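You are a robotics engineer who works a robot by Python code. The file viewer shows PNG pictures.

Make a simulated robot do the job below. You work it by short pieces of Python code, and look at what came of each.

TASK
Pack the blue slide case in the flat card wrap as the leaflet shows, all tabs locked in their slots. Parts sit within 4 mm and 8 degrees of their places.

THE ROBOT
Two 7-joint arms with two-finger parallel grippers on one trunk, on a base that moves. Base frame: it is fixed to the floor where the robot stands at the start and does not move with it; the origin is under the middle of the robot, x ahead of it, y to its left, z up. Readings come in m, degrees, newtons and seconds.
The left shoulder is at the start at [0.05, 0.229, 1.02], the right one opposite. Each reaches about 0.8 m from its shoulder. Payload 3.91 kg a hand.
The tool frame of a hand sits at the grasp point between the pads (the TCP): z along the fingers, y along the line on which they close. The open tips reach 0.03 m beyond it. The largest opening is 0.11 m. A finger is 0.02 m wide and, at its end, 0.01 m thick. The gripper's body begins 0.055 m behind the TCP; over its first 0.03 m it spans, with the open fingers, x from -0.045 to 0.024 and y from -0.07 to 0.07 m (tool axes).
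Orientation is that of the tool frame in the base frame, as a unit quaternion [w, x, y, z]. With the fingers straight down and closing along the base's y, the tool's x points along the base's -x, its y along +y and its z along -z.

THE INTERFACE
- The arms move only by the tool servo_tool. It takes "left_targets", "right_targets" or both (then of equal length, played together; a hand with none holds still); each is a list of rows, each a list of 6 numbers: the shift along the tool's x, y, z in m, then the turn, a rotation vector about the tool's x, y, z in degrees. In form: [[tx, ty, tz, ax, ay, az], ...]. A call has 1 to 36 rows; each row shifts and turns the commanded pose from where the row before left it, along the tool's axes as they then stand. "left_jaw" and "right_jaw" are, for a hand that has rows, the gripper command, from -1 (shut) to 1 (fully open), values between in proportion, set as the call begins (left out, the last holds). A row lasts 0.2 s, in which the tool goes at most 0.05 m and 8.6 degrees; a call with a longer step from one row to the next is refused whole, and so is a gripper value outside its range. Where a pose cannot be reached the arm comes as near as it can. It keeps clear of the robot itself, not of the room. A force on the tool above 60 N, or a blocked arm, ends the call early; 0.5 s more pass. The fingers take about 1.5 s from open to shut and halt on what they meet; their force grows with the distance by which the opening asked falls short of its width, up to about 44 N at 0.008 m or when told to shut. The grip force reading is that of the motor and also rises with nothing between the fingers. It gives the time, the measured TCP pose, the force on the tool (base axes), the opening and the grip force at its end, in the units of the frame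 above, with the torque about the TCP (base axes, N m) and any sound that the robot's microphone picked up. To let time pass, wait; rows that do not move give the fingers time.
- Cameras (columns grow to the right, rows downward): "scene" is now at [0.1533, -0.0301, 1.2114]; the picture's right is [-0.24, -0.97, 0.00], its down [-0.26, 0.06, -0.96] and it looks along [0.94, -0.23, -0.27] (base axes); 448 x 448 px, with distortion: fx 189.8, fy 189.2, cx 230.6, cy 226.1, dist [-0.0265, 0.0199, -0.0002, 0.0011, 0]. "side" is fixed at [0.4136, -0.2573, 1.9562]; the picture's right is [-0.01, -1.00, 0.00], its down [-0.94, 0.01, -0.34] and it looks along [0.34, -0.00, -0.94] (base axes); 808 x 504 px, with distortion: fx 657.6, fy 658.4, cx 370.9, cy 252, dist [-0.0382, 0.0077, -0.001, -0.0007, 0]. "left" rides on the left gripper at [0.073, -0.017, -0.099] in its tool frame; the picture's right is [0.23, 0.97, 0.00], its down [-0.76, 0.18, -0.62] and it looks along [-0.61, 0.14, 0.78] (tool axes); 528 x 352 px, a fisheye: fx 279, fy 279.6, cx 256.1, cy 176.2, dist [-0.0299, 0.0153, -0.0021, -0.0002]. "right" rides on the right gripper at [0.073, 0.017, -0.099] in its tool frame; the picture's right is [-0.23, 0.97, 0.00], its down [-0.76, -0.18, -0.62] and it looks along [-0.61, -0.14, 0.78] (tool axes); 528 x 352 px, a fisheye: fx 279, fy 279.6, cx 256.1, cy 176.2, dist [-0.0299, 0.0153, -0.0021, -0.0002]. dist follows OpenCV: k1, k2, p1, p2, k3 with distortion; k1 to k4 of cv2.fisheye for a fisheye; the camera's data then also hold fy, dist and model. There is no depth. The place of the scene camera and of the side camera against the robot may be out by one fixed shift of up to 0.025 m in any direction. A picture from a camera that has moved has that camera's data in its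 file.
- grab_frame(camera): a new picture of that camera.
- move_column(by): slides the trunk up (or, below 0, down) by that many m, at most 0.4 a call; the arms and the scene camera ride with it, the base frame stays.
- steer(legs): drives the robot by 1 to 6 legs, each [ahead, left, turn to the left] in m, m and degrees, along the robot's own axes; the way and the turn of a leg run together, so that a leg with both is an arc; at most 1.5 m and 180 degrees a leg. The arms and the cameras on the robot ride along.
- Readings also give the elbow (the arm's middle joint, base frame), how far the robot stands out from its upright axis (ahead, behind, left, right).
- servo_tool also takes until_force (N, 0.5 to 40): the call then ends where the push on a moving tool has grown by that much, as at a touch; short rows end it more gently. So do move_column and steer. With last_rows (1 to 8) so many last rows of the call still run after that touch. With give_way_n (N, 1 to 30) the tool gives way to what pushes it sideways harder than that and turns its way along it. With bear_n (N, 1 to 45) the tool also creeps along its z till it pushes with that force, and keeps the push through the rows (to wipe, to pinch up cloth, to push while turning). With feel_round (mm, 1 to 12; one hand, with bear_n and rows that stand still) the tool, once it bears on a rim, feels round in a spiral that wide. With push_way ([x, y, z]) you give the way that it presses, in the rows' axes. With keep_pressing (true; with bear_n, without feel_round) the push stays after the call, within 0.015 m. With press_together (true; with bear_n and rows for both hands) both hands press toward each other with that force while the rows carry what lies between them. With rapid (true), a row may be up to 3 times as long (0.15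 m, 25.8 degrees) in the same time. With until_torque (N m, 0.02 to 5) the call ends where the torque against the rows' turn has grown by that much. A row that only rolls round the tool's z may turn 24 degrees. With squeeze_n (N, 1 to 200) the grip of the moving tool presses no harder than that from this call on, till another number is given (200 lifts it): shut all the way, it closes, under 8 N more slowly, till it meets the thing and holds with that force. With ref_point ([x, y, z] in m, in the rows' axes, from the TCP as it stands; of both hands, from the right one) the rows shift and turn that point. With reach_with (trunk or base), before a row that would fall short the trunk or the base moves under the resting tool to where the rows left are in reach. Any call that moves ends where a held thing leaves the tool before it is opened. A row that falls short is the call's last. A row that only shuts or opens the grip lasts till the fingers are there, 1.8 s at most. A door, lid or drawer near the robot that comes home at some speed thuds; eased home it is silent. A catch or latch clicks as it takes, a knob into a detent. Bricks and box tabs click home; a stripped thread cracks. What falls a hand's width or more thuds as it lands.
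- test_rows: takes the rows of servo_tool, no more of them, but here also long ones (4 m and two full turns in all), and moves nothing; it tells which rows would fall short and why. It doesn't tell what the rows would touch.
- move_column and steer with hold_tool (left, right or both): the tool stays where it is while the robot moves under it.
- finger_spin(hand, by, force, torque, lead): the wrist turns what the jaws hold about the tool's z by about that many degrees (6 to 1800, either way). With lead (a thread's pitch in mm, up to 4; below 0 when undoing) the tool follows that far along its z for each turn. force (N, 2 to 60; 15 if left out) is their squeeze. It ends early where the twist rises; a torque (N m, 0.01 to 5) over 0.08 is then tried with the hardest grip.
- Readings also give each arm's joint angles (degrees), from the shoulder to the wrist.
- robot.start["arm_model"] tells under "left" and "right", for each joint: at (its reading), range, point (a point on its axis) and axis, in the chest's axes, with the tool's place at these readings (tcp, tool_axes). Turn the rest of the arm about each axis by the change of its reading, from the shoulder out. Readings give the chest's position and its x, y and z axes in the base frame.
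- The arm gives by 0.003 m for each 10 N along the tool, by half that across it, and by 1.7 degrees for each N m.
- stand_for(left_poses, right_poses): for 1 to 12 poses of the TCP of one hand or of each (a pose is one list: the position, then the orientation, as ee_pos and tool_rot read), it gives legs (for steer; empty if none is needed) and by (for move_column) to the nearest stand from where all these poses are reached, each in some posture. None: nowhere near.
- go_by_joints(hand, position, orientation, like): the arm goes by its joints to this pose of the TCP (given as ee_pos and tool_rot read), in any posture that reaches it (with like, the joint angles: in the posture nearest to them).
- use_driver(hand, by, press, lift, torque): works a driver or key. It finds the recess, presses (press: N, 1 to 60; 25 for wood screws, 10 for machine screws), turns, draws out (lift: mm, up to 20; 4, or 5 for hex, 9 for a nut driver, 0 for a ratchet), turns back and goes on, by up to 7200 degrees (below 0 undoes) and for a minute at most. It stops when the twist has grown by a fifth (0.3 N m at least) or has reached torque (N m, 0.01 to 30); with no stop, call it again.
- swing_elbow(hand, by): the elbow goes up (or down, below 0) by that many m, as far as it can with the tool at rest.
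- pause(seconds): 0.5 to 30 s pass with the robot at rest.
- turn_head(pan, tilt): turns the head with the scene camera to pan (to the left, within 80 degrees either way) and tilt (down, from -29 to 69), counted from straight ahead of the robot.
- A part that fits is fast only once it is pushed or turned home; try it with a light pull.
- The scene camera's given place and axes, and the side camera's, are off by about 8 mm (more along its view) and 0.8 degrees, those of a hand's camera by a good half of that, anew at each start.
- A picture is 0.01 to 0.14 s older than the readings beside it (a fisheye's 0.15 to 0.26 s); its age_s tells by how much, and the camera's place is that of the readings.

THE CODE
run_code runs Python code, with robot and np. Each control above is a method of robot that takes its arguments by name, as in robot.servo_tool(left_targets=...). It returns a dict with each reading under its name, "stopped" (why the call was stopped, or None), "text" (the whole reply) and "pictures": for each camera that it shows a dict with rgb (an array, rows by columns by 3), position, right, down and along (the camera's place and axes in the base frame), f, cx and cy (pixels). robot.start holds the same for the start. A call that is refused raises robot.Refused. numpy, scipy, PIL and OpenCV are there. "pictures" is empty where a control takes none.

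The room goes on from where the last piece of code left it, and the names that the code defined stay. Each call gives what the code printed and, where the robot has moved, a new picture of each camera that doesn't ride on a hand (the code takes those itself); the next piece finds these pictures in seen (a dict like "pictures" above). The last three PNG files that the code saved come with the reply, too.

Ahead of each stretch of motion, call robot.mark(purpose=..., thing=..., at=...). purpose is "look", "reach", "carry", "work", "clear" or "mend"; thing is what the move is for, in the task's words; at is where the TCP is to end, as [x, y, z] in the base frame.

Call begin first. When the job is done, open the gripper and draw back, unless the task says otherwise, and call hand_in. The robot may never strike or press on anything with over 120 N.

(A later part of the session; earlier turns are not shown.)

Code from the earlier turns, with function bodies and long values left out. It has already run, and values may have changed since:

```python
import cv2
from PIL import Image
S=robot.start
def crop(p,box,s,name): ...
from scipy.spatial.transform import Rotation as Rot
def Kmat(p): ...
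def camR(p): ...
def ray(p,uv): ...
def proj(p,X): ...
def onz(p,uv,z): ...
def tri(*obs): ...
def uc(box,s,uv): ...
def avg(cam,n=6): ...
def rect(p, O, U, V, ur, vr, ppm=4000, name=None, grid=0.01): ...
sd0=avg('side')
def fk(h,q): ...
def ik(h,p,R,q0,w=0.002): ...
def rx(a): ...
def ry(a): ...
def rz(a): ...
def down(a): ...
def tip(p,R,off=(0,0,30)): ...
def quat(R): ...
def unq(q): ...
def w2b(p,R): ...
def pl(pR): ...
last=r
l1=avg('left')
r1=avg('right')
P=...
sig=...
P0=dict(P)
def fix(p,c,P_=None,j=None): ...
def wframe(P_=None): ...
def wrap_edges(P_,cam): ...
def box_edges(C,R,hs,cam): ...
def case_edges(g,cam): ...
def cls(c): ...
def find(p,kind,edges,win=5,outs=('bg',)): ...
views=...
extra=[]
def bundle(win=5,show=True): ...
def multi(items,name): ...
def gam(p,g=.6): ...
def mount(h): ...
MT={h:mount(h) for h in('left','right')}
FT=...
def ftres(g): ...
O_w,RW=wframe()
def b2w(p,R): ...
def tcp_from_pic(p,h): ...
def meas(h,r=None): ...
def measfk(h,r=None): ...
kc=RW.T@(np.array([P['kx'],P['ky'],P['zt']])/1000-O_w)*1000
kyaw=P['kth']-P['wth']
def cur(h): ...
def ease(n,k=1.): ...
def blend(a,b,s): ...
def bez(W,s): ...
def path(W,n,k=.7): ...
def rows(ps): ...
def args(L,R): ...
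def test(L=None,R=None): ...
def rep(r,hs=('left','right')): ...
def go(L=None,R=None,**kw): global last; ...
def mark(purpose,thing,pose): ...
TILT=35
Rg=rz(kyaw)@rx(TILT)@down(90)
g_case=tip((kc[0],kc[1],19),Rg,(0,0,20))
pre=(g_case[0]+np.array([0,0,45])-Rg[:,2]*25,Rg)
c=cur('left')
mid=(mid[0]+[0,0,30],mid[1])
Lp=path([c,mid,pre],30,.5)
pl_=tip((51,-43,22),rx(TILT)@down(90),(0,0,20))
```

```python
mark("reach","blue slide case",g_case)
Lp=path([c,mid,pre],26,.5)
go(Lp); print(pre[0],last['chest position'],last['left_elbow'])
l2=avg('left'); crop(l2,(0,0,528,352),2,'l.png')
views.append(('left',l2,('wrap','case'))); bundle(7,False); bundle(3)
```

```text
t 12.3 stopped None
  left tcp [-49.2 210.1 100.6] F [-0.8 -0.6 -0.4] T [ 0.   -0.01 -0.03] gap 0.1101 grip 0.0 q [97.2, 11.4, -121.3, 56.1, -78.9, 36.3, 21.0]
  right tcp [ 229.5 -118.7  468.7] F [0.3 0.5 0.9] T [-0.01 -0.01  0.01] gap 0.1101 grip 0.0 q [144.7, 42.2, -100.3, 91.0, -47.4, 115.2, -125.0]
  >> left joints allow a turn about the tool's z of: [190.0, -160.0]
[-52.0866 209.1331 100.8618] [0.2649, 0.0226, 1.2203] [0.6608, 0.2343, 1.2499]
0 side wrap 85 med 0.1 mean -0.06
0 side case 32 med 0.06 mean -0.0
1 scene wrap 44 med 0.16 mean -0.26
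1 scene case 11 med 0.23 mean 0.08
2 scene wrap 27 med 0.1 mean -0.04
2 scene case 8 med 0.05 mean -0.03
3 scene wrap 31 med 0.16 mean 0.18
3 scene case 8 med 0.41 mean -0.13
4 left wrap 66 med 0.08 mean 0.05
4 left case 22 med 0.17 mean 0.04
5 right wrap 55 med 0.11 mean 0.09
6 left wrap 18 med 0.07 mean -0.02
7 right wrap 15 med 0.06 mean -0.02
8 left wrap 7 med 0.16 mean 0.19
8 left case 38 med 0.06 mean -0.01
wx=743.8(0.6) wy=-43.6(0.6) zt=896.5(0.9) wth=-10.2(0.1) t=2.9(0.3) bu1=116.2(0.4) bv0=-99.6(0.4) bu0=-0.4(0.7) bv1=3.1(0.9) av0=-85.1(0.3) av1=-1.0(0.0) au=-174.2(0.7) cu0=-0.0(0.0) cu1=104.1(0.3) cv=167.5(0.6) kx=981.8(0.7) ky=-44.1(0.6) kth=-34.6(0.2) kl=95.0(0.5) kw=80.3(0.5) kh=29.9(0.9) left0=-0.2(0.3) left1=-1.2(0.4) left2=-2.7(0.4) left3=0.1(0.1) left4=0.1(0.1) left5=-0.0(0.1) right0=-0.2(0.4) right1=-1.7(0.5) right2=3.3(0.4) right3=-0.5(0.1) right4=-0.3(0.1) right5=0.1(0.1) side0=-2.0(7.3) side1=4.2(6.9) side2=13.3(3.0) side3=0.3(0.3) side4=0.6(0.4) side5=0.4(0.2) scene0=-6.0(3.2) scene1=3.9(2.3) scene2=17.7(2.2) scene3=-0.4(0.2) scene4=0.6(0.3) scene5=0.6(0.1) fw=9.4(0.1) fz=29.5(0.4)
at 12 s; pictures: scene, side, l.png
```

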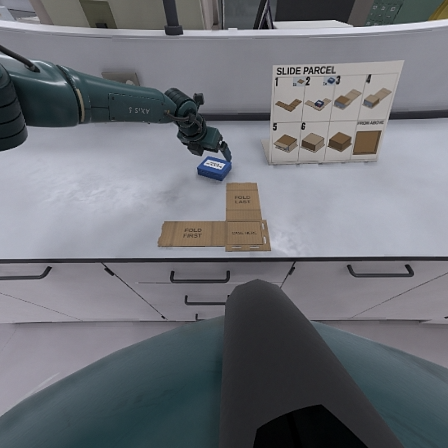

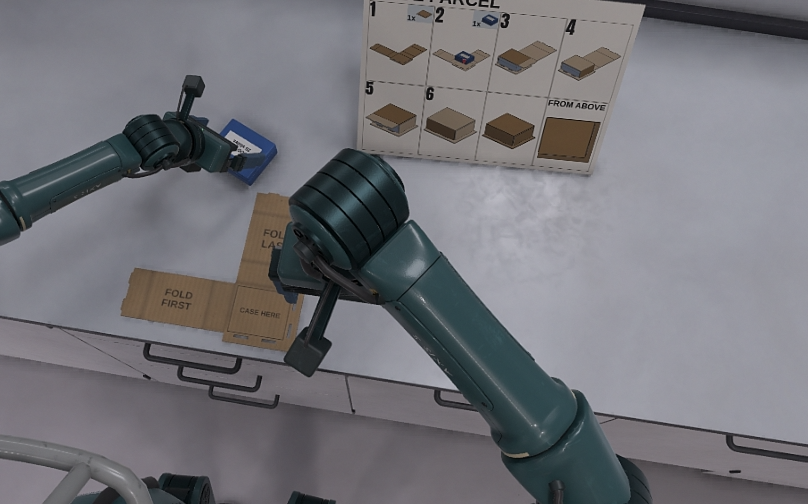

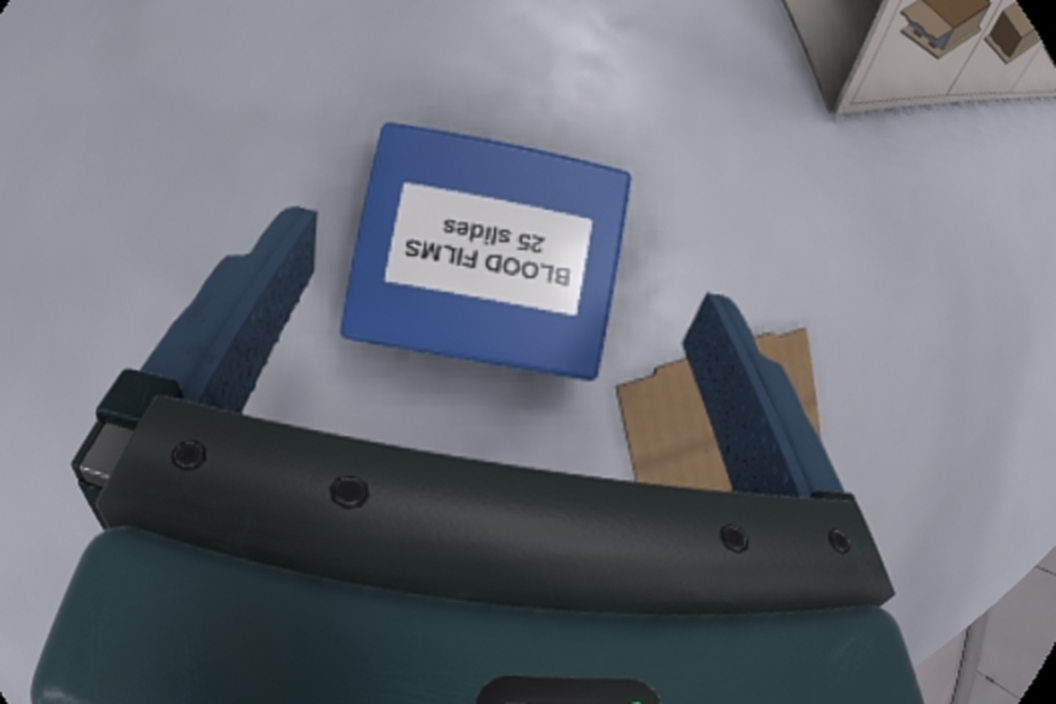

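```python
O_w,RW=wframe()
kc=RW.T@(np.array([P['kx'],P['ky'],P['zt']])/1000-O_w)*1000; kyaw=P['kth']-P['wth']; print(kc,kyaw)
Rg=rz(kyaw)@rx(TILT)@down(90); g_case=tip((kc[0],kc[1],22),Rg,(0,0,20))
c=cur('left'); mark("reach","blue slide case",g_case)
go(path([c,(g_case[0]+[0,0,35],Rg),g_case],9)); print(g_case[0])
c=cur('left'); print(Rot.from_matrix(c[1]@Rg.T).as_rotvec(degrees=True))
if not last['stopped']:
    go([c,c],left_jaw=-1,squeeze_n=22)
l3=avg('left'); crop(l3,(0,0,528,352),2,'l.png')
```

```text
[-41.637  234.3606   0.    ] -24.370192272617068
t 14.4 stopped None
  left tcp [-50.2 223.7  38.6] F [ 1.   0.2 -0.2] T [0.01 0.   0.02] gap 0.1101 grip 0.0 q [86.6, 5.8, -118.6, 41.1, -76.9, 34.2, 12.1]
  right tcp [ 229.1 -122.4  469.3] F [0.7 0.3 0.1] T [-0.03  0.02 -0.02] gap 0.1101 grip 0.1 q [144.7, 42.2, -100.3, 91.0, -47.4, 115.2, -125.0]
  >> left joints allow a turn about the tool's z of: [180.0, -170.0]
[-46.3705 223.9112  38.383 ]
[ 0.0568 -0.0733  0.0003]
t 15.6 stopped None
  left tcp [-50.1 223.7  38.7] F [-0.4 -0.1 -0.1] T [-0.03  0.04 -0.03] gap 0.0965 grip 20.9 q [86.7, 5.8, -118.8, 41.1, -77.1, 34.3, 12.2]
  right tcp [ 229.2 -122.5  469.3] F [-0.1 -0.7  0.1] T [ 0.   -0.02  0.03] gap 0.1101 grip 0.0 q [144.7, 42.2, -100.3, 91.0, -47.4, 115.2, -125.0]
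  >> left_mean force: [-0.14, -0.3, -0.02]
  >> right_mean force: [0.2, 0.11, 0.01]
  >> left joints allow a turn about the tool's z of: [180.0, -170.0]
at 16 s; pictures: scene, side, l.png
```

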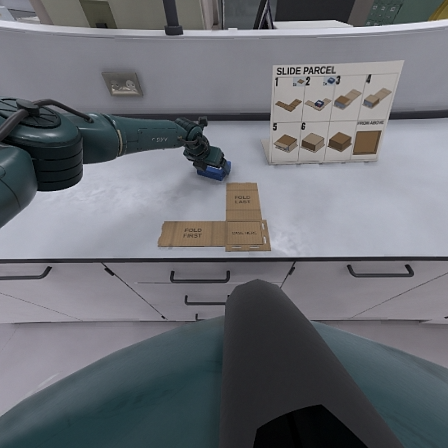

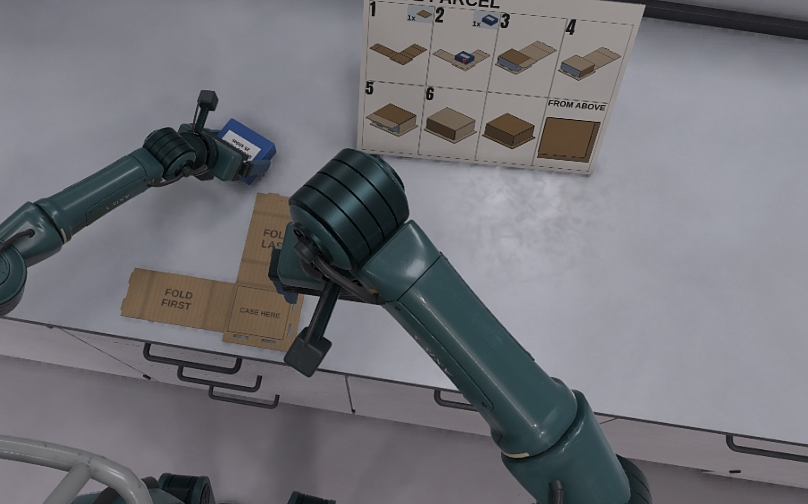

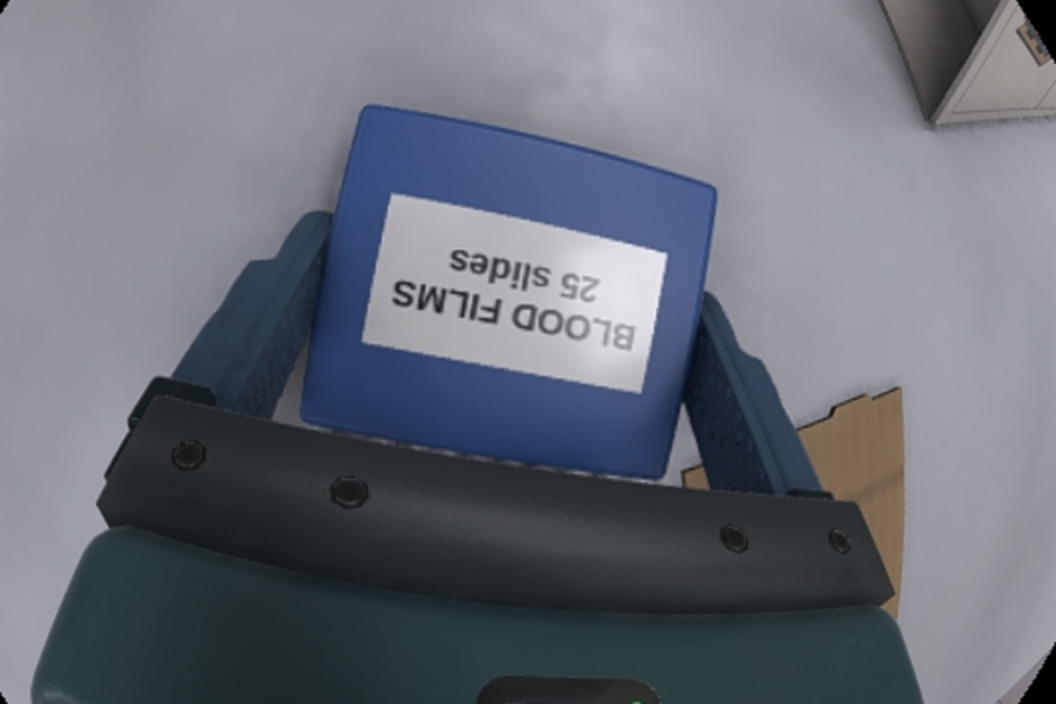

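```python
def wcam(p,c,j=None):
    q=fix(p,c,P,j); q['position']=RW.T@(q['position']-O_w)
    for k in('right','down','along'): q[k]=RW.T@q[k]
    return q
EX,EY,EZ=np.eye(3)
def topv(q,z,ur,vr,ppm=8,name=None): return rect(q,np.array([0,0,z/1000]),EX,EY,np.array(ur)/1000,np.array(vr)/1000,ppm*1000,name)
q2,q3=wcam(l2,'left'),wcam(l3,'left')
c=cur('left')
for z in(30,33):
    pts=np.array([onz(q3,uc((0,0),2,uv),z/1000)*1000 for uv in[(392,193),(668,254),(642,394),(361,343)]])
    print(z,pts.mean(0),np.linalg.norm(pts-np.roll(pts,1,0),axis=1),c[1].T@(pts.mean(0)-c[0]),np.degrees(np.arctan2(*(pts[1]-pts[0]+pts[2]-pts[3])[[1,0]])))
    pts=np.array([onz(q2,uc((0,0),2,uv),z/1000)*1000 for uv in[(403,182),(592,219),(576,316),(385,281)]])
    print(z,pts.mean(0),np.linalg.norm(pts-np.roll(pts,1,0),axis=1))
    pts=np.array([onz(q3,uc((0,0),2,uv),z/1000)*1000 for uv in[(364,103),(718,186),(664,481),(299,421)]])
    print(z,pts.mean(0),np.linalg.norm(pts-np.roll(pts,1,0),axis=1))
topv(wcam(l1,'left',4),3,(-45,125),(-105,50),7,'top.png')
topv(wcam(sd0,'side',0),3,(-45,125),(-105,50),7,'top2.png');
```

```text
30 [-44.3945 234.3186  30.    ] [37.1577 71.5856 36.9062 71.7975] [ 4.8568  0.855  14.0557] -24.621056477441513
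30 [-40.9569 235.1154  30.    ] [36.0962 70.0045 36.3693 69.5753]
30 [-44.6869 234.5896  30.    ] [81.2468 96.01   81.432  96.3059]
33 [-44.8334 234.3204  33.    ] [36.328  69.987  36.0821 70.1942] [ 6.4338  0.4375 11.5   ] -24.621056477441517
33 [-41.3209 234.8406  33.    ] [35.5455 68.9365 35.8145 68.5138]
33 [-45.1193 234.5853  33.    ] [79.4326 93.8661 79.6136 94.1554]
at 16 s; pictures: top.png, top2.png
```

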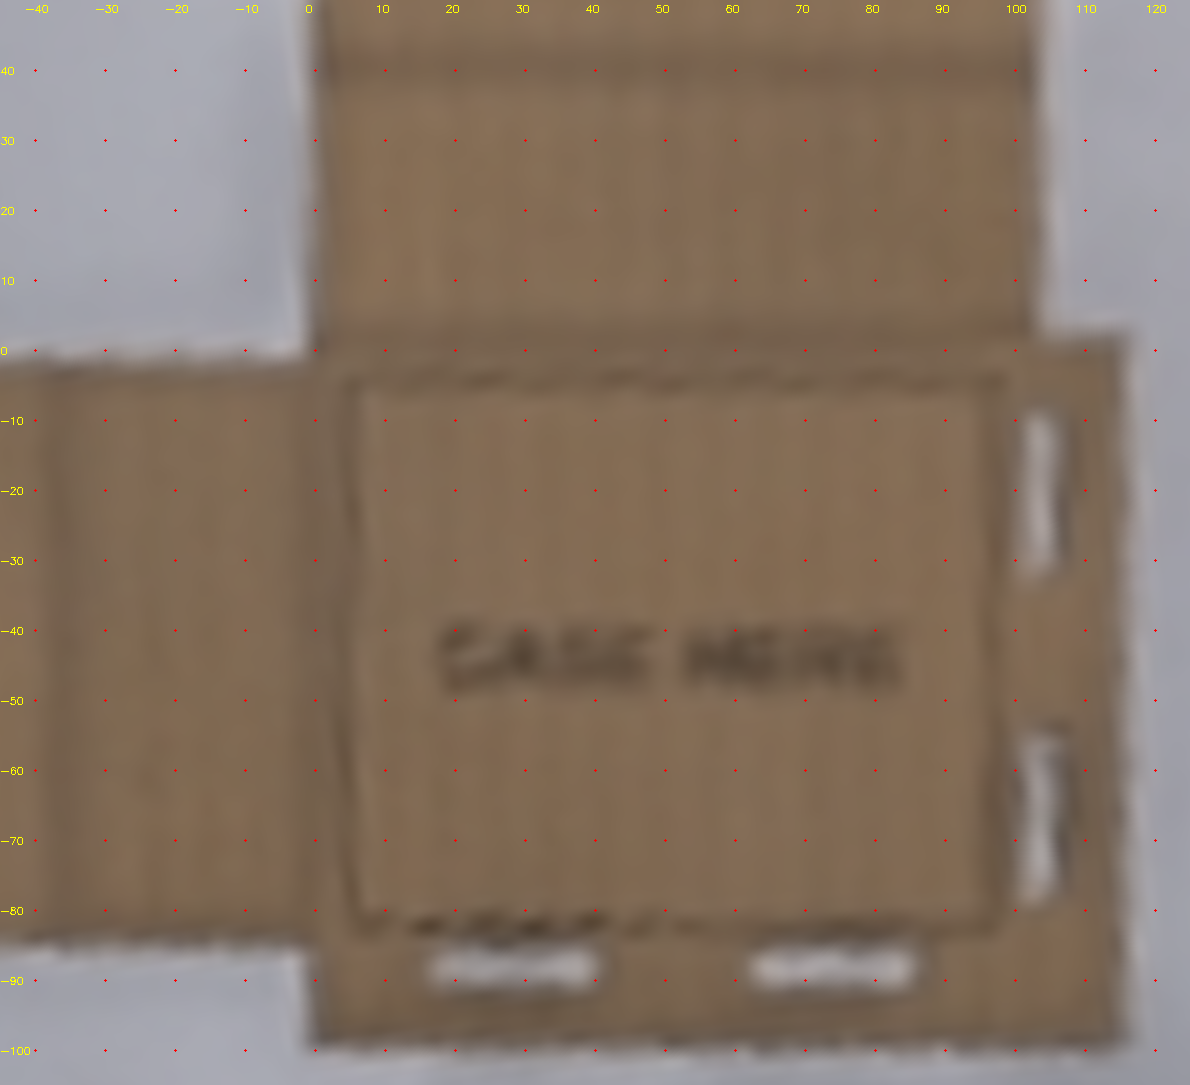

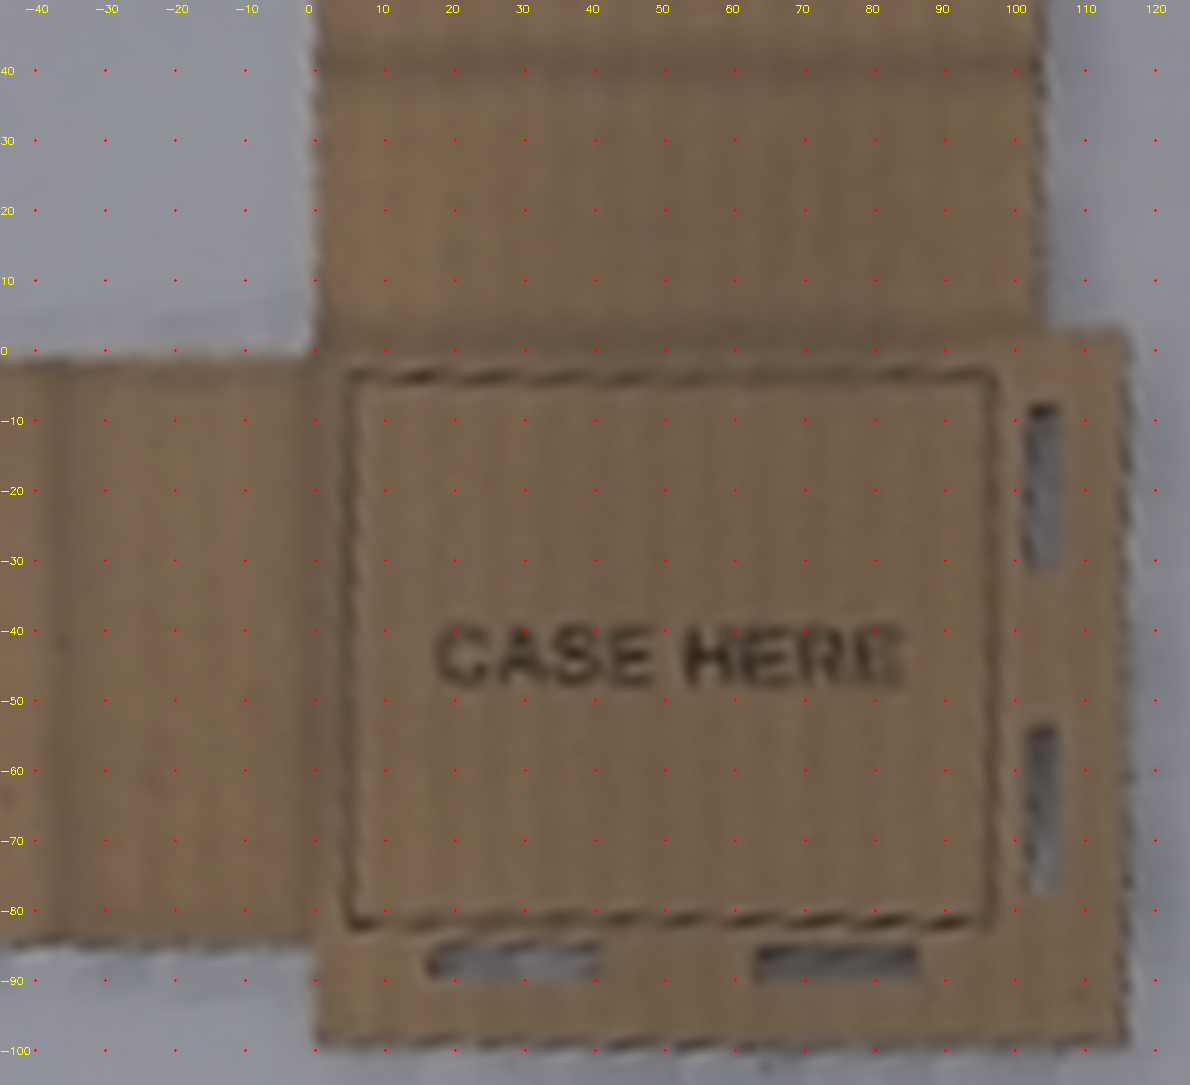

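```python
a2=topv(q2,30,(-115,30),(165,300),5); a3=topv(q3,30,(-115,30),(165,300),5)
Image.fromarray(np.hstack([a2,a3])).save('top.png')
def label(q,z,ur,vr):
    im=rect(q,np.array([0,0,z/1000]),EX,EY,np.array(ur)/1000,np.array(vr)/1000,8000,None,0).astype(float)
    blue=((im[...,2]-im[...,0])>40)&((im[...,2]-im[...,1])>1.15*(im[...,1]-im[...,0]))
    blue=cv2.morphologyEx(blue.astype(np.uint8),cv2.MORPH_OPEN,np.ones((15,15)))
    cs,_=cv2.findContours(blue,cv2.RETR_EXTERNAL,cv2.CHAIN_APPROX_NONE); k=max(cs,key=cv2.contourArea); m=np.zeros(blue.shape,np.uint8); cv2.fillConvexPoly(m,cv2.convexHull(k),1); m=cv2.erode(m,np.ones((50,50)))
    w=((im[...,0]>115)&(m>0)).astype(np.uint8); cs,_=cv2.findContours(w,cv2.RETR_EXTERNAL,cv2.CHAIN_APPROX_NONE); out=[]
    for cc in(max(cs,key=cv2.contourArea),k):
        (x,y),(w_,h_),an=cv2.minAreaRect(cc); out.append(np.array([ur[0]+x/8,vr[1]-y/8,w_/8,h_/8,-an]).round(2))
    return out
for q in(q2,q3,wcam(l1,'left',4),wcam(sd0,'side',0)): print(label(q,30,(-115,30),(165,300)),q['position'],q['age_s'])
a2=topv(q2,3,(-10,115),(110,180),6); a3=topv(q3,3,(-10,115),(110,180),6)
Image.fromarray(np.hstack([a2,a3])).save('top2.png')
print(meas('left')[0],measfk('left')[0],cur('left')[0])
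```

```text
[array([-40.9 , 235.07,  70.86,  37.03, -24.12]), array([-41.24, 235.03,  95.16,  80.34, -24.25])] [-0.0648  0.2171  0.2266] 0.222
[array([-44.44, 234.49,  71.97,  37.36, -24.47]), array([-44.65, 234.74,  96.82,  81.26, -24.61])] [-0.0641  0.2344  0.1643] 0.223
[array([-40.99, 235.41,  72.6 ,  39.62, -24.37]), array([-43.89, 227.4 ,  98.18,  95.87, -24.54])] [-0.1299 -0.1775  0.5459] 0.207
[array([-41.95, 234.79,  70.49,  36.7 , -24.6 ]), array([-38.54, 230.17, 104.27,  85.41, -24.48])] [ 0.2666 -0.287   1.0457] 0.047
[-50.9489 223.1123  37.9774] [-51.0157 222.9504  38.3295] [-50.116  223.6742  38.7087]
at 16 s; pictures: top.png, top2.png
```

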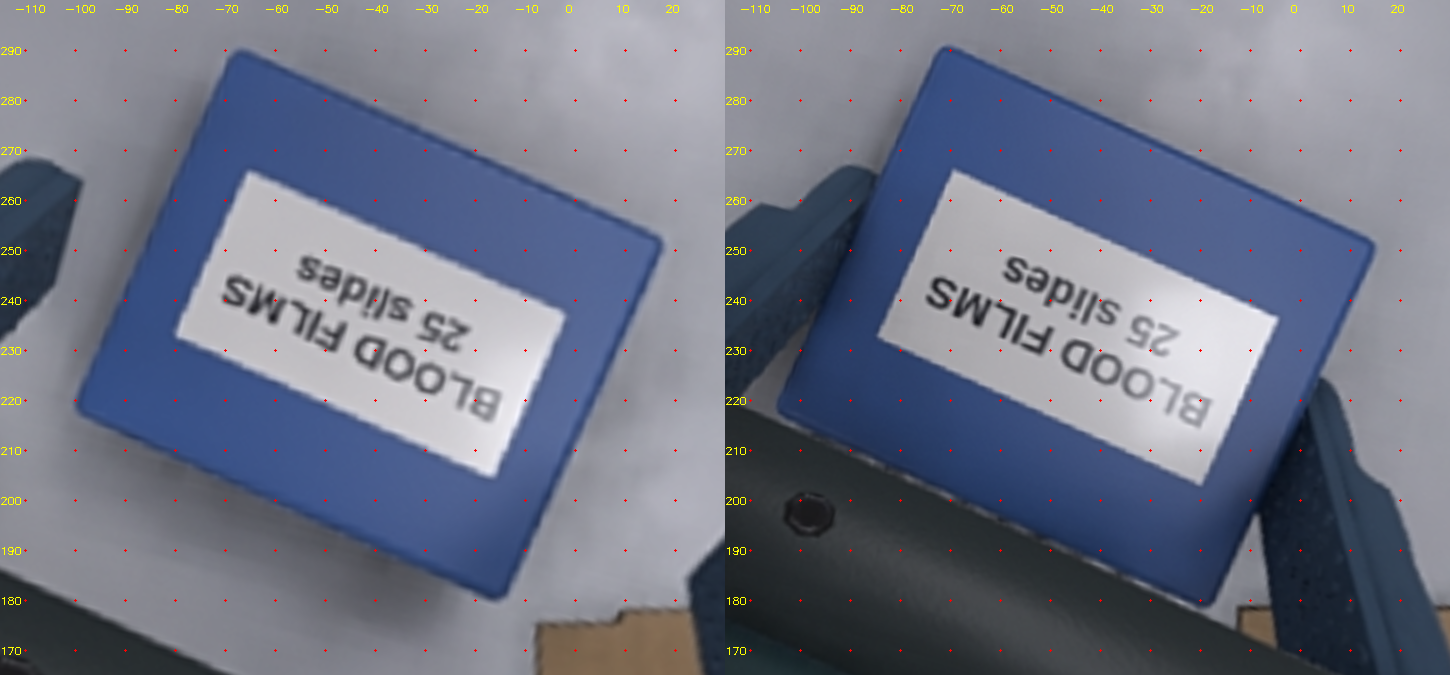

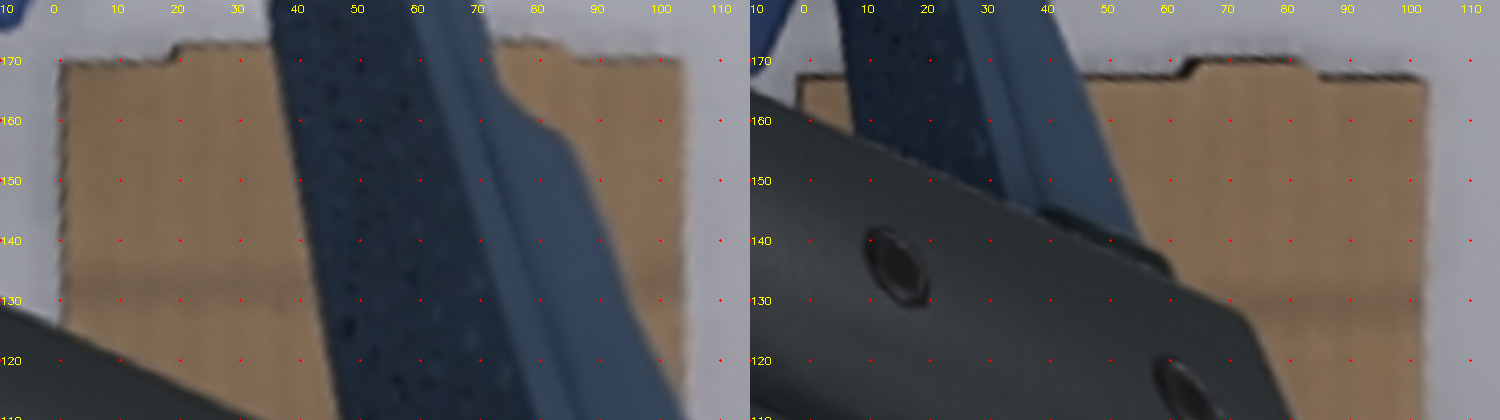

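```python
def mavg(h):
    es=[cur(h),meas(h),measfk(h)]
    return np.mean([e[0] for e in es],0), Rot.from_matrix([e[1] for e in es]).mean().as_matrix()
C={h:mavg(h) for h in('left','right')}
def go(L=None,R=None,gain=.4,**kw):
    global last
    last=r=robot.servo_tool(**args(L,R),**kw)
    print('t',r['clock'],'stopped',r['stopped'])
    for h,ps in(('left',L),('right',R)):
        m=mavg(h); e=None
        if ps is not None:
            t_=(np.array(ps[-1][0],float),ps[-1][1]); e=np.r_[m[0]-t_[0],Rot.from_matrix(m[1]@t_[1].T).as_rotvec(degrees=True)].round(1)
            moved=np.linalg.norm(t_[0]-ps[0][0])>1
            C[h]=m if (r['stopped'] or np.linalg.norm(e[:3])>6) else blend(t_,m,gain if moved else 0)
        print(' ',h,'tcp',m[0].round(1),'err',e,'F',(RW.T@r.get(h+'_mean force',r[h+'_ft_force'])).round(2),'T',(RW.T@r[h+'_torque']).round(2),'gap',r[h+'_finger_gap'],'grip',r[h+'_grasp_force'],'q',r[h+'_joint angles'])
    for ln in r['text'].split('\n'):
        if ln.split(':')[0] not in S and 'joints allow' not in ln: print('  >>',ln)
    return r
def hcam(h,pose=None,n=4):
    p=avg(h,n); pos,R=pose or C[h]; q=fix(MT[h],h); q['rgb']=p['rgb']; q['position']=pos/1000+R@q['position']
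    for k in('right','down','along'): q[k]=R@q[k]
    q['raw']=p; return q
c=C['left']; zpick=c[0][2]
Rp=rx(TILT)@down(90); pl_=tip((51,-43,33),Rp,(4.9,0.2,14.1)); print(pl_[0],zpick)
ab=(pl_[0]+[0,0,12],Rp)
Lp=path([c,(c[0]+[0,0,70],c[1]),(pl_[0]+[0,0,65],Rp),ab],17,.8)
mark("carry","blue slide case",pl_)
go(Lp)
q4=hcam('left'); qr=hcam('right'); crop(q4,(0,0,528,352),2,'l.png')
topv(q4,3,(-60,135),(-110,60),6,'top.png');
```

```text
[ 50.8    -55.1013  41.7395] 38.33853733514129
t 19.3 stopped None
  left tcp [ 52.7 -54.   55. ] err [ 1.9  1.1  1.2 -0.2 -0.2 -0.1] F [-0.28 -0.15 -1.4 ] T [ 0.01 -0.03 -0.02] gap 0.0965 grip 20.9 q [100.8, 0.7, -121.0, 107.2, -124.4, 70.2, 118.9]
  right tcp [ 229.3 -122.6  469.9] err None F [ 0.12 -0.08 -0.3 ] T [-0.03 -0.04  0.  ] gap 0.1101 grip 0.2 q [144.8, 42.1, -100.3, 90.9, -47.4, 115.2, -125.0]
at 19 s; pictures: scene, side, l.png, top.png
```

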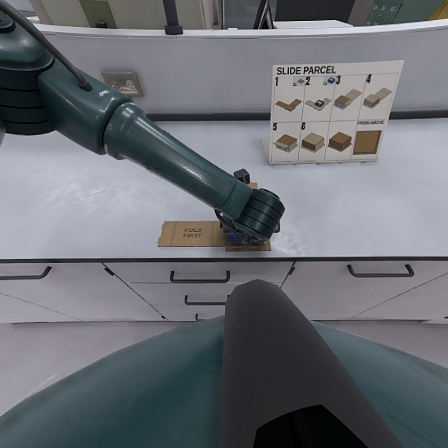

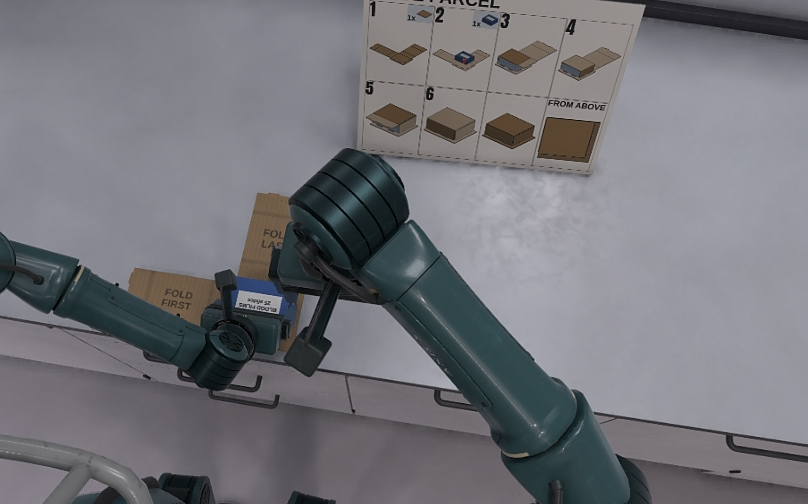

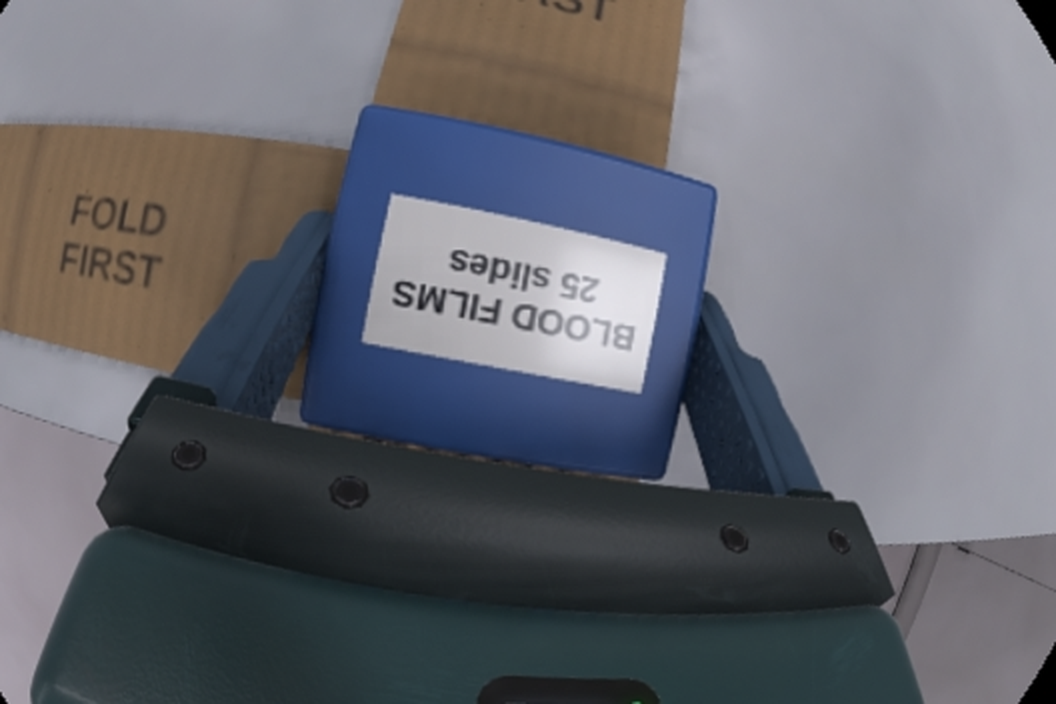

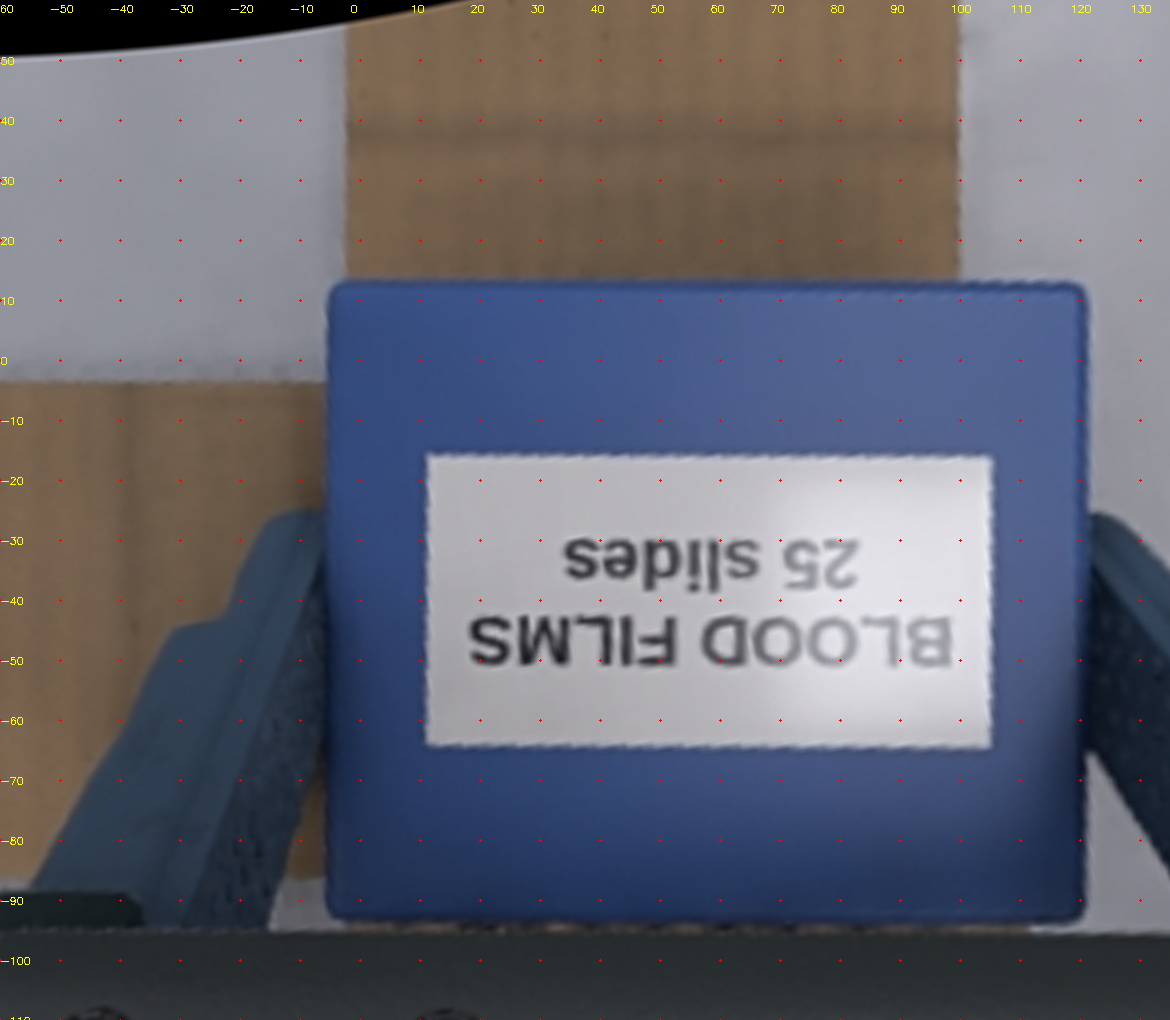

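```python
views.append(('left',l3,('wrap',))); views.append(('left',q4['raw'],('wrap',)))
for j in range(len(views)):
    for i in range(6):
        k=f'n{j}_{i}'; P.setdefault(k,0.); P0[k]=0.; sig[k]=1. if i<3 else .12
Cb={h:w2b(*C[h]) for h in C}
bundle(7,False); bundle(3)
for j in(4,5,8,9,10): print(j,np.array([P[f'n{j}_{i}'] for i in range(6)]).round(2))
O_w,RW=wframe(); C={h:b2w(*Cb[h]) for h in Cb}
def tool_from_view(q,h):
    m=fix(MT[h],h); Rt=camR(q)@camR(m).T; return (q['position']-Rt@m['position'])*1000,Rt
q4=wcam(views[10][1],'left',10); tv=tool_from_view(q4,'left'); print(tv[0],Rot.from_matrix(tv[1]@Rp.T).as_rotvec(degrees=True),C['left'][0],cur('left')[0],meas('left')[0],measfk('left')[0])
tv3=tool_from_view(wcam(l3,'left',9),'left'); print('pick',tv3[0])
ztop=tv[0][2]-8.7; print(ztop,label(q4,ztop,(-10,115),(-100,10)))
```

```text
0 side wrap 85 med 0.1 mean -0.05
0 side case 32 med 0.06 mean 0.04
1 scene wrap 45 med 0.12 mean -0.16
1 scene case 13 med 0.18 mean 0.14
2 scene wrap 27 med 0.08 mean -0.05
2 scene case 8 med 0.1 mean 0.04
3 scene wrap 31 med 0.15 mean 0.16
3 scene case 8 med 0.39 mean -0.07
4 left wrap 66 med 0.07 mean 0.04
4 left case 22 med 0.18 mean 0.09
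5 right wrap 54 med 0.07 mean 0.05
6 left wrap 18 med 0.09 mean -0.01
7 right wrap 15 med 0.08 mean -0.01
8 left wrap 13 med 0.1 mean -0.04
8 left case 55 med 0.06 mean -0.02
9 left wrap 17 med 0.07 mean 0.02
10 left wrap 30 med 0.06 mean 0.03
wx=743.4(0.6) wy=-42.6(0.6) zt=895.9(0.9) wth=-10.2(0.1) t=2.8(0.3) bu1=116.4(0.4) bv0=-99.4(0.4) bu0=-0.3(0.7) bv1=3.3(0.9) av0=-85.1(0.3) av1=-1.0(0.0) au=-174.2(0.7) cu0=-0.0(0.0) cu1=104.0(0.3) cv=168.1(0.5) kx=980.9(0.7) ky=-43.2(0.7) kth=-34.6(0.2) kl=94.9(0.5) kw=80.2(0.4) kh=30.5(0.8) left0=-0.4(0.4) left1=-1.3(0.5) left2=-2.5(0.4) left3=0.1(0.1) left4=0.2(0.1) left5=0.0(0.1) right0=-0.5(0.5) right1=-1.5(0.5) right2=3.5(0.4) right3=-0.4(0.2) right4=-0.2(0.2) right5=0.1(0.1) side0=-2.6(7.3) side1=1.0(6.8) side2=13.9(3.2) side3=0.1(0.3) side4=0.5(0.4) side5=0.4(0.2) scene0=-5.9(3.3) scene1=6.6(2.4) scene2=20.8(2.4) scene3=-0.2(0.2) scene4=0.5(0.3) scene5=0.7(0.2) fw=9.4(0.1) fz=29.7(0.4)
4 [ 0.04 -0.27 -0.29  0.09  0.03 -0.07]
5 [-0.45  0.16 -0.35 -0.02 -0.05  0.02]
8 [-0.67  1.54  0.4  -0.13 -0.02  0.12]
9 [-0.13 -0.71  0.16  0.02 -0.   -0.04]
10 [ 0.99  0.07 -1.12  0.02  0.04 -0.05]
[ 54.2456 -52.9714  57.0412] [-0.1794 -0.2853 -0.0406] [ 52.5188 -54.0376  54.823 ] [ 53.3633 -53.2033  55.7858] [ 54.3137 -53.0867  55.3647] [ 53.2759 -53.8103  55.5514]
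pick [-49.3345 224.9494  39.0703]
48.34115260451803 [array([ 55.09, -40.77,  71.79,  37.29,  -0.23]), array([ 54.88, -40.75,  80.5 ,  96.75, -90.  ])]
at 19 s; pictures: none, as the robot has not moved
```

```python
C['left']=c=tv
tg=(c[0]+[-3.7,-2.2,-15.0],rz(.1)@Rp)
Lp=[c,(tg[0]+[1.5,1,11],blend(c,tg,.6)[1]),(tg[0]+[0,0,7],tg[1])]+[(tg[0]+[0,0,z],tg[1]) for z in(4,2,1,0,-1,-2,-3)]
mark("carry","blue slide case",tg)
go(Lp,until_force=3.5)
q5=hcam('left'); topv(q5,3,(-60,135),(-110,60),6,'top.png'); print(label(q5,33.5,(-10,115),(-100,10)))
topv(hcam('right'),3,(-20,135),(-110,30),6,'top2.png');
```

```text
t 21.3 stopped stopped in row 8 (left hand): the force on the tool changed by as much as was asked; the commanded pose now lies on the row's line, as far along as the tool got
  left tcp [ 50.2 -55.7  41.9] err [-0.3 -0.5  2.8 -0.   0.3  0.3] F [-0.47 -0.19 -0.1 ] T [ 0.04 -0.04  0.01] gap 0.0965 grip 21.0 q [99.5, -0.1, -122.8, 106.8, -126.0, 70.0, 120.7]
  right tcp [ 230.5 -122.   470.7] err None F [ 0.09 -0.49  0.  ] T [ 0.02 -0.02  0.01] gap 0.1101 grip 0.1 q [144.7, 42.2, -100.3, 91.2, -47.4, 115.1, -125.0]
  >> stopped in row 8 (left hand): the force on the tool changed by as much as was asked; the commanded pose now lies on the row's line, as far along as the tool got
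[array([ 50.69, -43.44,  37.12,  71.62, -90.  ]), array([ 50.46, -43.48,  80.47,  96.63, -89.84])]
at 21 s; pictures: scene, side, top.png, top2.png
```

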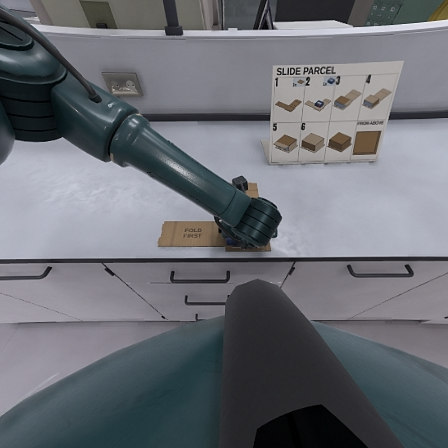

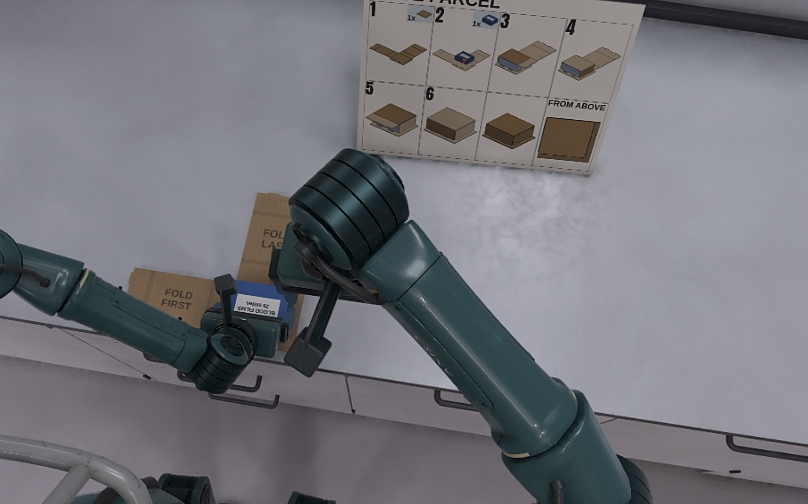

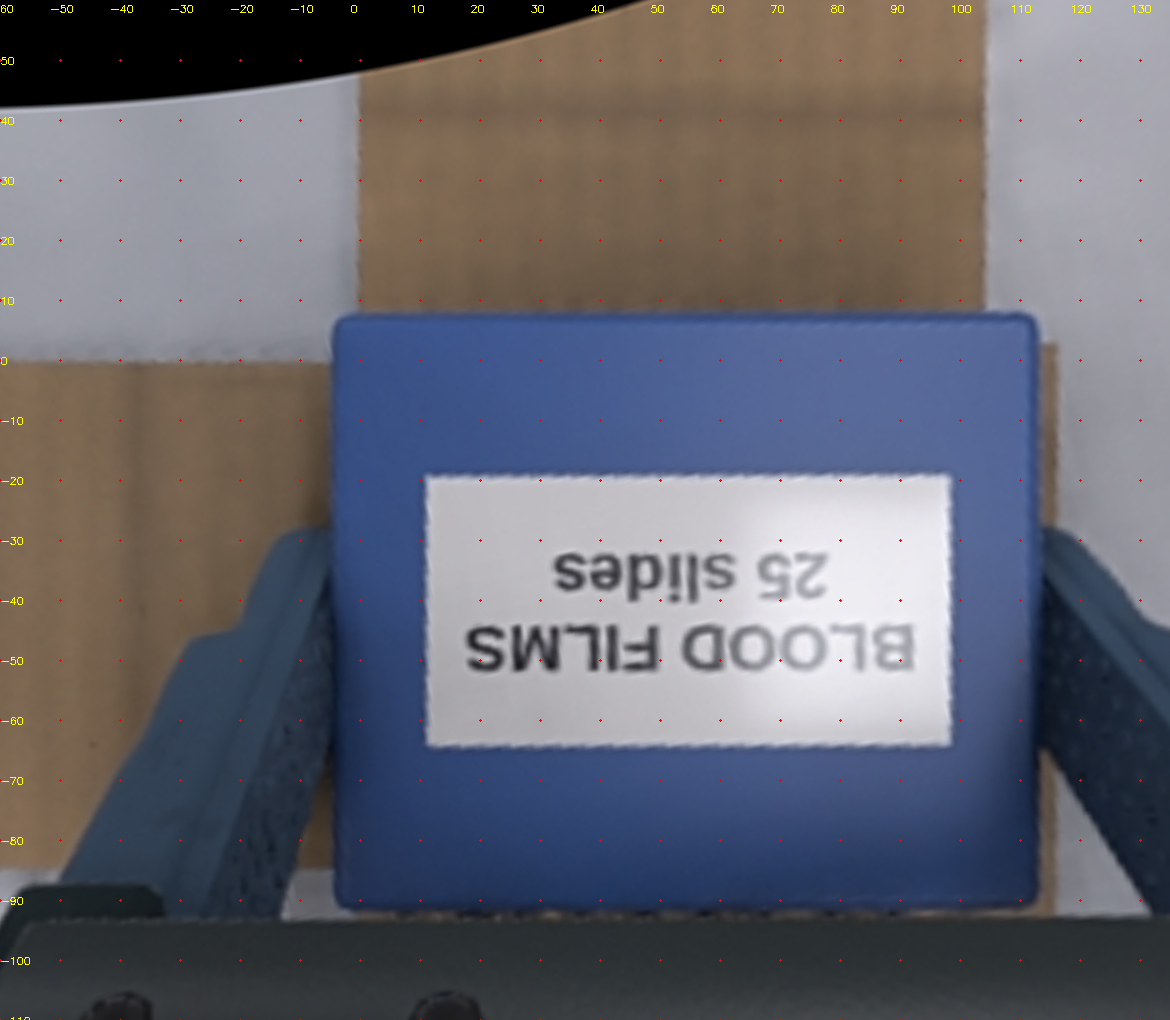

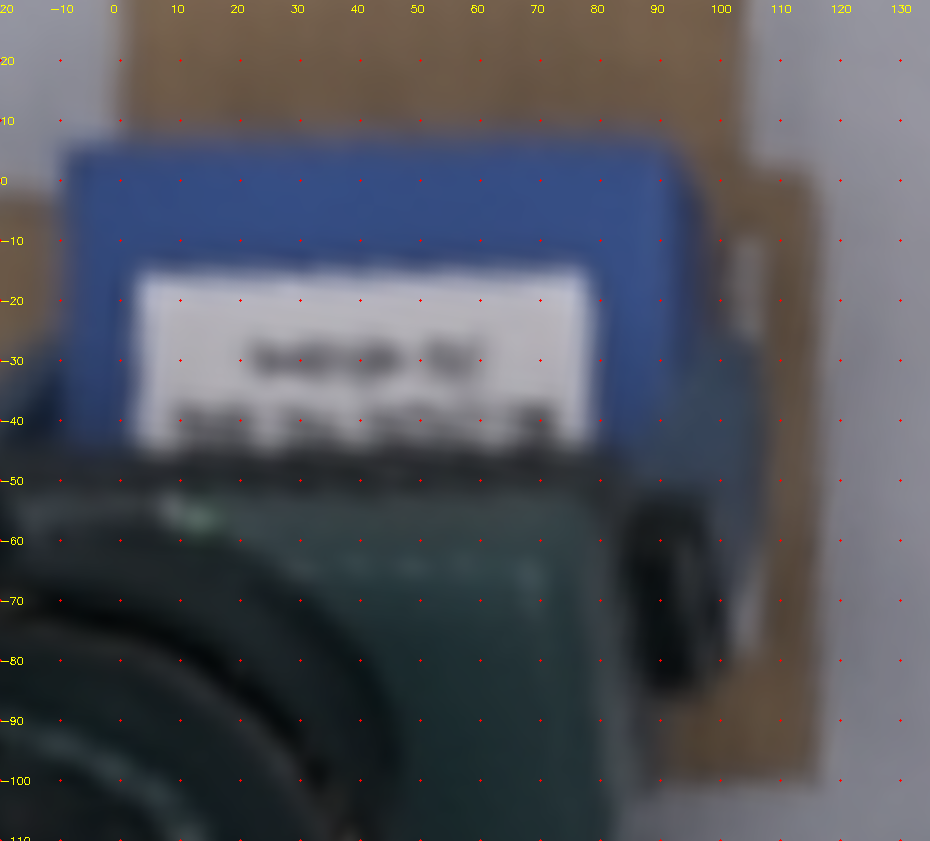

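```python
cl,cr=C['left'],C['right']
Rw_=ry(-50)@down(90); waitL=tip((-255,-43,65),Rw_)
Lp=path([cl,(cl[0]+[0,0,130],cl[1]),(np.array([-130,-50,150.]),blend(cl,waitL,.7)[1]),waitL],18,.7); Lp+=[Lp[-1]]*8
g1=tip((-123,-43,0),down(180)); pre1=(g1[0]+[0,0,14],g1[1])
Rp_=path([cr,(np.array([200,-90,330.]),blend(cr,pre1,.4)[1]),(np.array([-110,-43,230.]),g1[1]),pre1],26,.8)
test(Lp,Rp_)
for i in range(0,27,2): print(Lp[i][0].round(),Rp_[i][0].round())
```

```text
left_targets 26 max step 0.0324 6.1
right_targets 26 max step 0.0359 6.4
every row is in reach
[ 50. -56.  42.] [ 230. -122.  470.]
[ 49. -56.  62.] [ 227. -119.  459.]
[ 39. -55.  90.] [ 219. -114.  439.]
[ 14. -55. 117.] [ 201. -107.  411.]
[-30. -53. 133.] [170. -98. 377.]
[-89. -51. 136.] [127. -87. 338.]
[-153.  -48.  126.] [ 75. -76. 296.]
[-211.  -46.  110.] [ 20. -65. 252.]
[-254.  -44.   95.] [-32. -56. 207.]
[-278.  -43.   84.] [-72. -50. 162.]
[-278.  -43.   84.] [-100.  -46.  121.]
[-278.  -43.   84.] [-115.  -44.   85.]
[-278.  -43.   84.] [-121.  -43.   59.]
[-278.  -43.   84.] [-123.  -43.   44.]
at 21 s; pictures: scene, side
```

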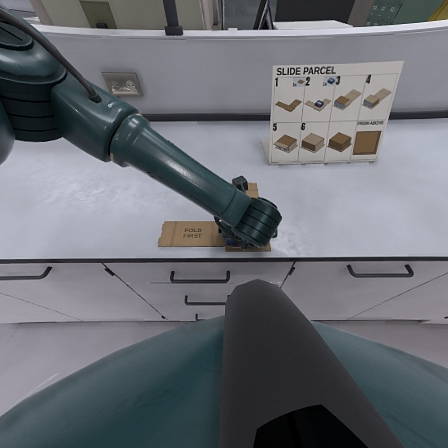

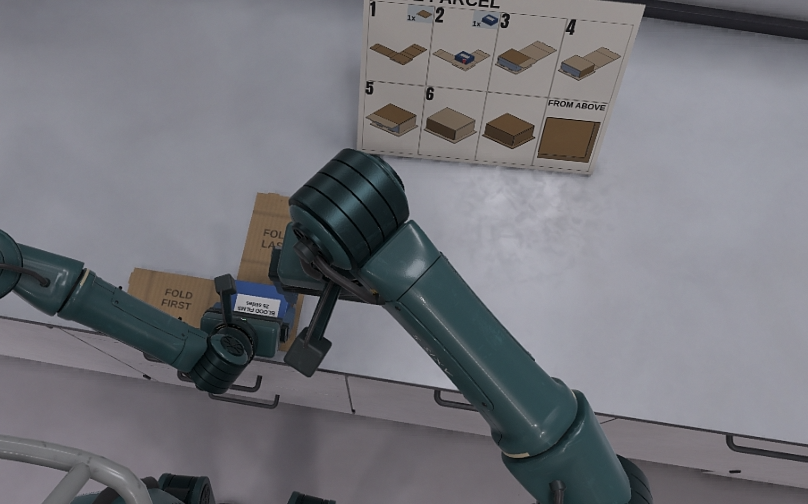

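```python
waitL=tip((-285,-43,70),Rw_)
mark("clear","blue slide case",waitL)
go([cl,cl],left_jaw=1)
Lp=path([cl,(cl[0]+[0,0,130],cl[1]),(np.array([-130,-50,150.]),blend(cl,waitL,.7)[1]),waitL],18,.7); Lp+=[Lp[-1]]*6
Rp_=path([cr,(np.array([200,-90,330.]),blend(cr,pre1,.4)[1]),(np.array([-110,-43,230.]),g1[1]),pre1],24,.8)
mark("reach","FOLD FIRST flap of the card wrap",g1)
go(Lp,Rp_,right_jaw=0.82,gain=.8)
qr=hcam('right'); ql=hcam('left')
crop(qr,(0,0,528,352),2,'r.png'); crop(ql,(0,0,528,352),2,'l.png'); topv(qr,3,(-200,-40),(-125,30),6,'top.png');
```

```text
t 21.9 stopped None
  left tcp [ 50.  -55.6  41.9] err [-0.2  0.2  0.   0.  -0.   0. ] F [ 0.16  0.24 -0.1 ] T [ 0.01 -0.01  0.  ] gap 0.11 grip 0.2 q [99.5, 0.0, -122.8, 106.8, -126.0, 70.0, 120.7]
  right tcp [ 230.5 -121.9  470.7] err None F [-0.25 -0.11 -0.29] T [ 0.03 -0.02  0.03] gap 0.1101 grip 0.0 q [144.7, 42.2, -100.3, 91.2, -47.4, 115.1, -125.0]
  >> left_mean force: [0.21, -0.2, -0.1]
  >> right_mean force: [-0.06, 0.26, -0.29]
t 27.2 stopped None
  left tcp [-308.3  -42.3   90. ] err [-0.4  0.7  0.7  0.1  0.2 -0.1] F [0.73 0.44 0.3 ] T [ 0.03 -0.04  0.  ] gap 0.11 grip 0.1 q [87.9, 71.5, -108.0, 85.3, -35.4, 67.5, -7.8]
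  right tcp [-121.9  -42.1   42. ] err [ 1.1  0.9 -2.  -0.3  0.2  0.1] F [-0.67 -0.22 -0.2 ] T [ 0.01  0.   -0.03] gap 0.0999 grip 0.1 q [94.5, -16.5, -117.1, 61.0, -71.0, 67.7, -16.8]
at 27 s; pictures: scene, side, r.png, l.png, top.png
```

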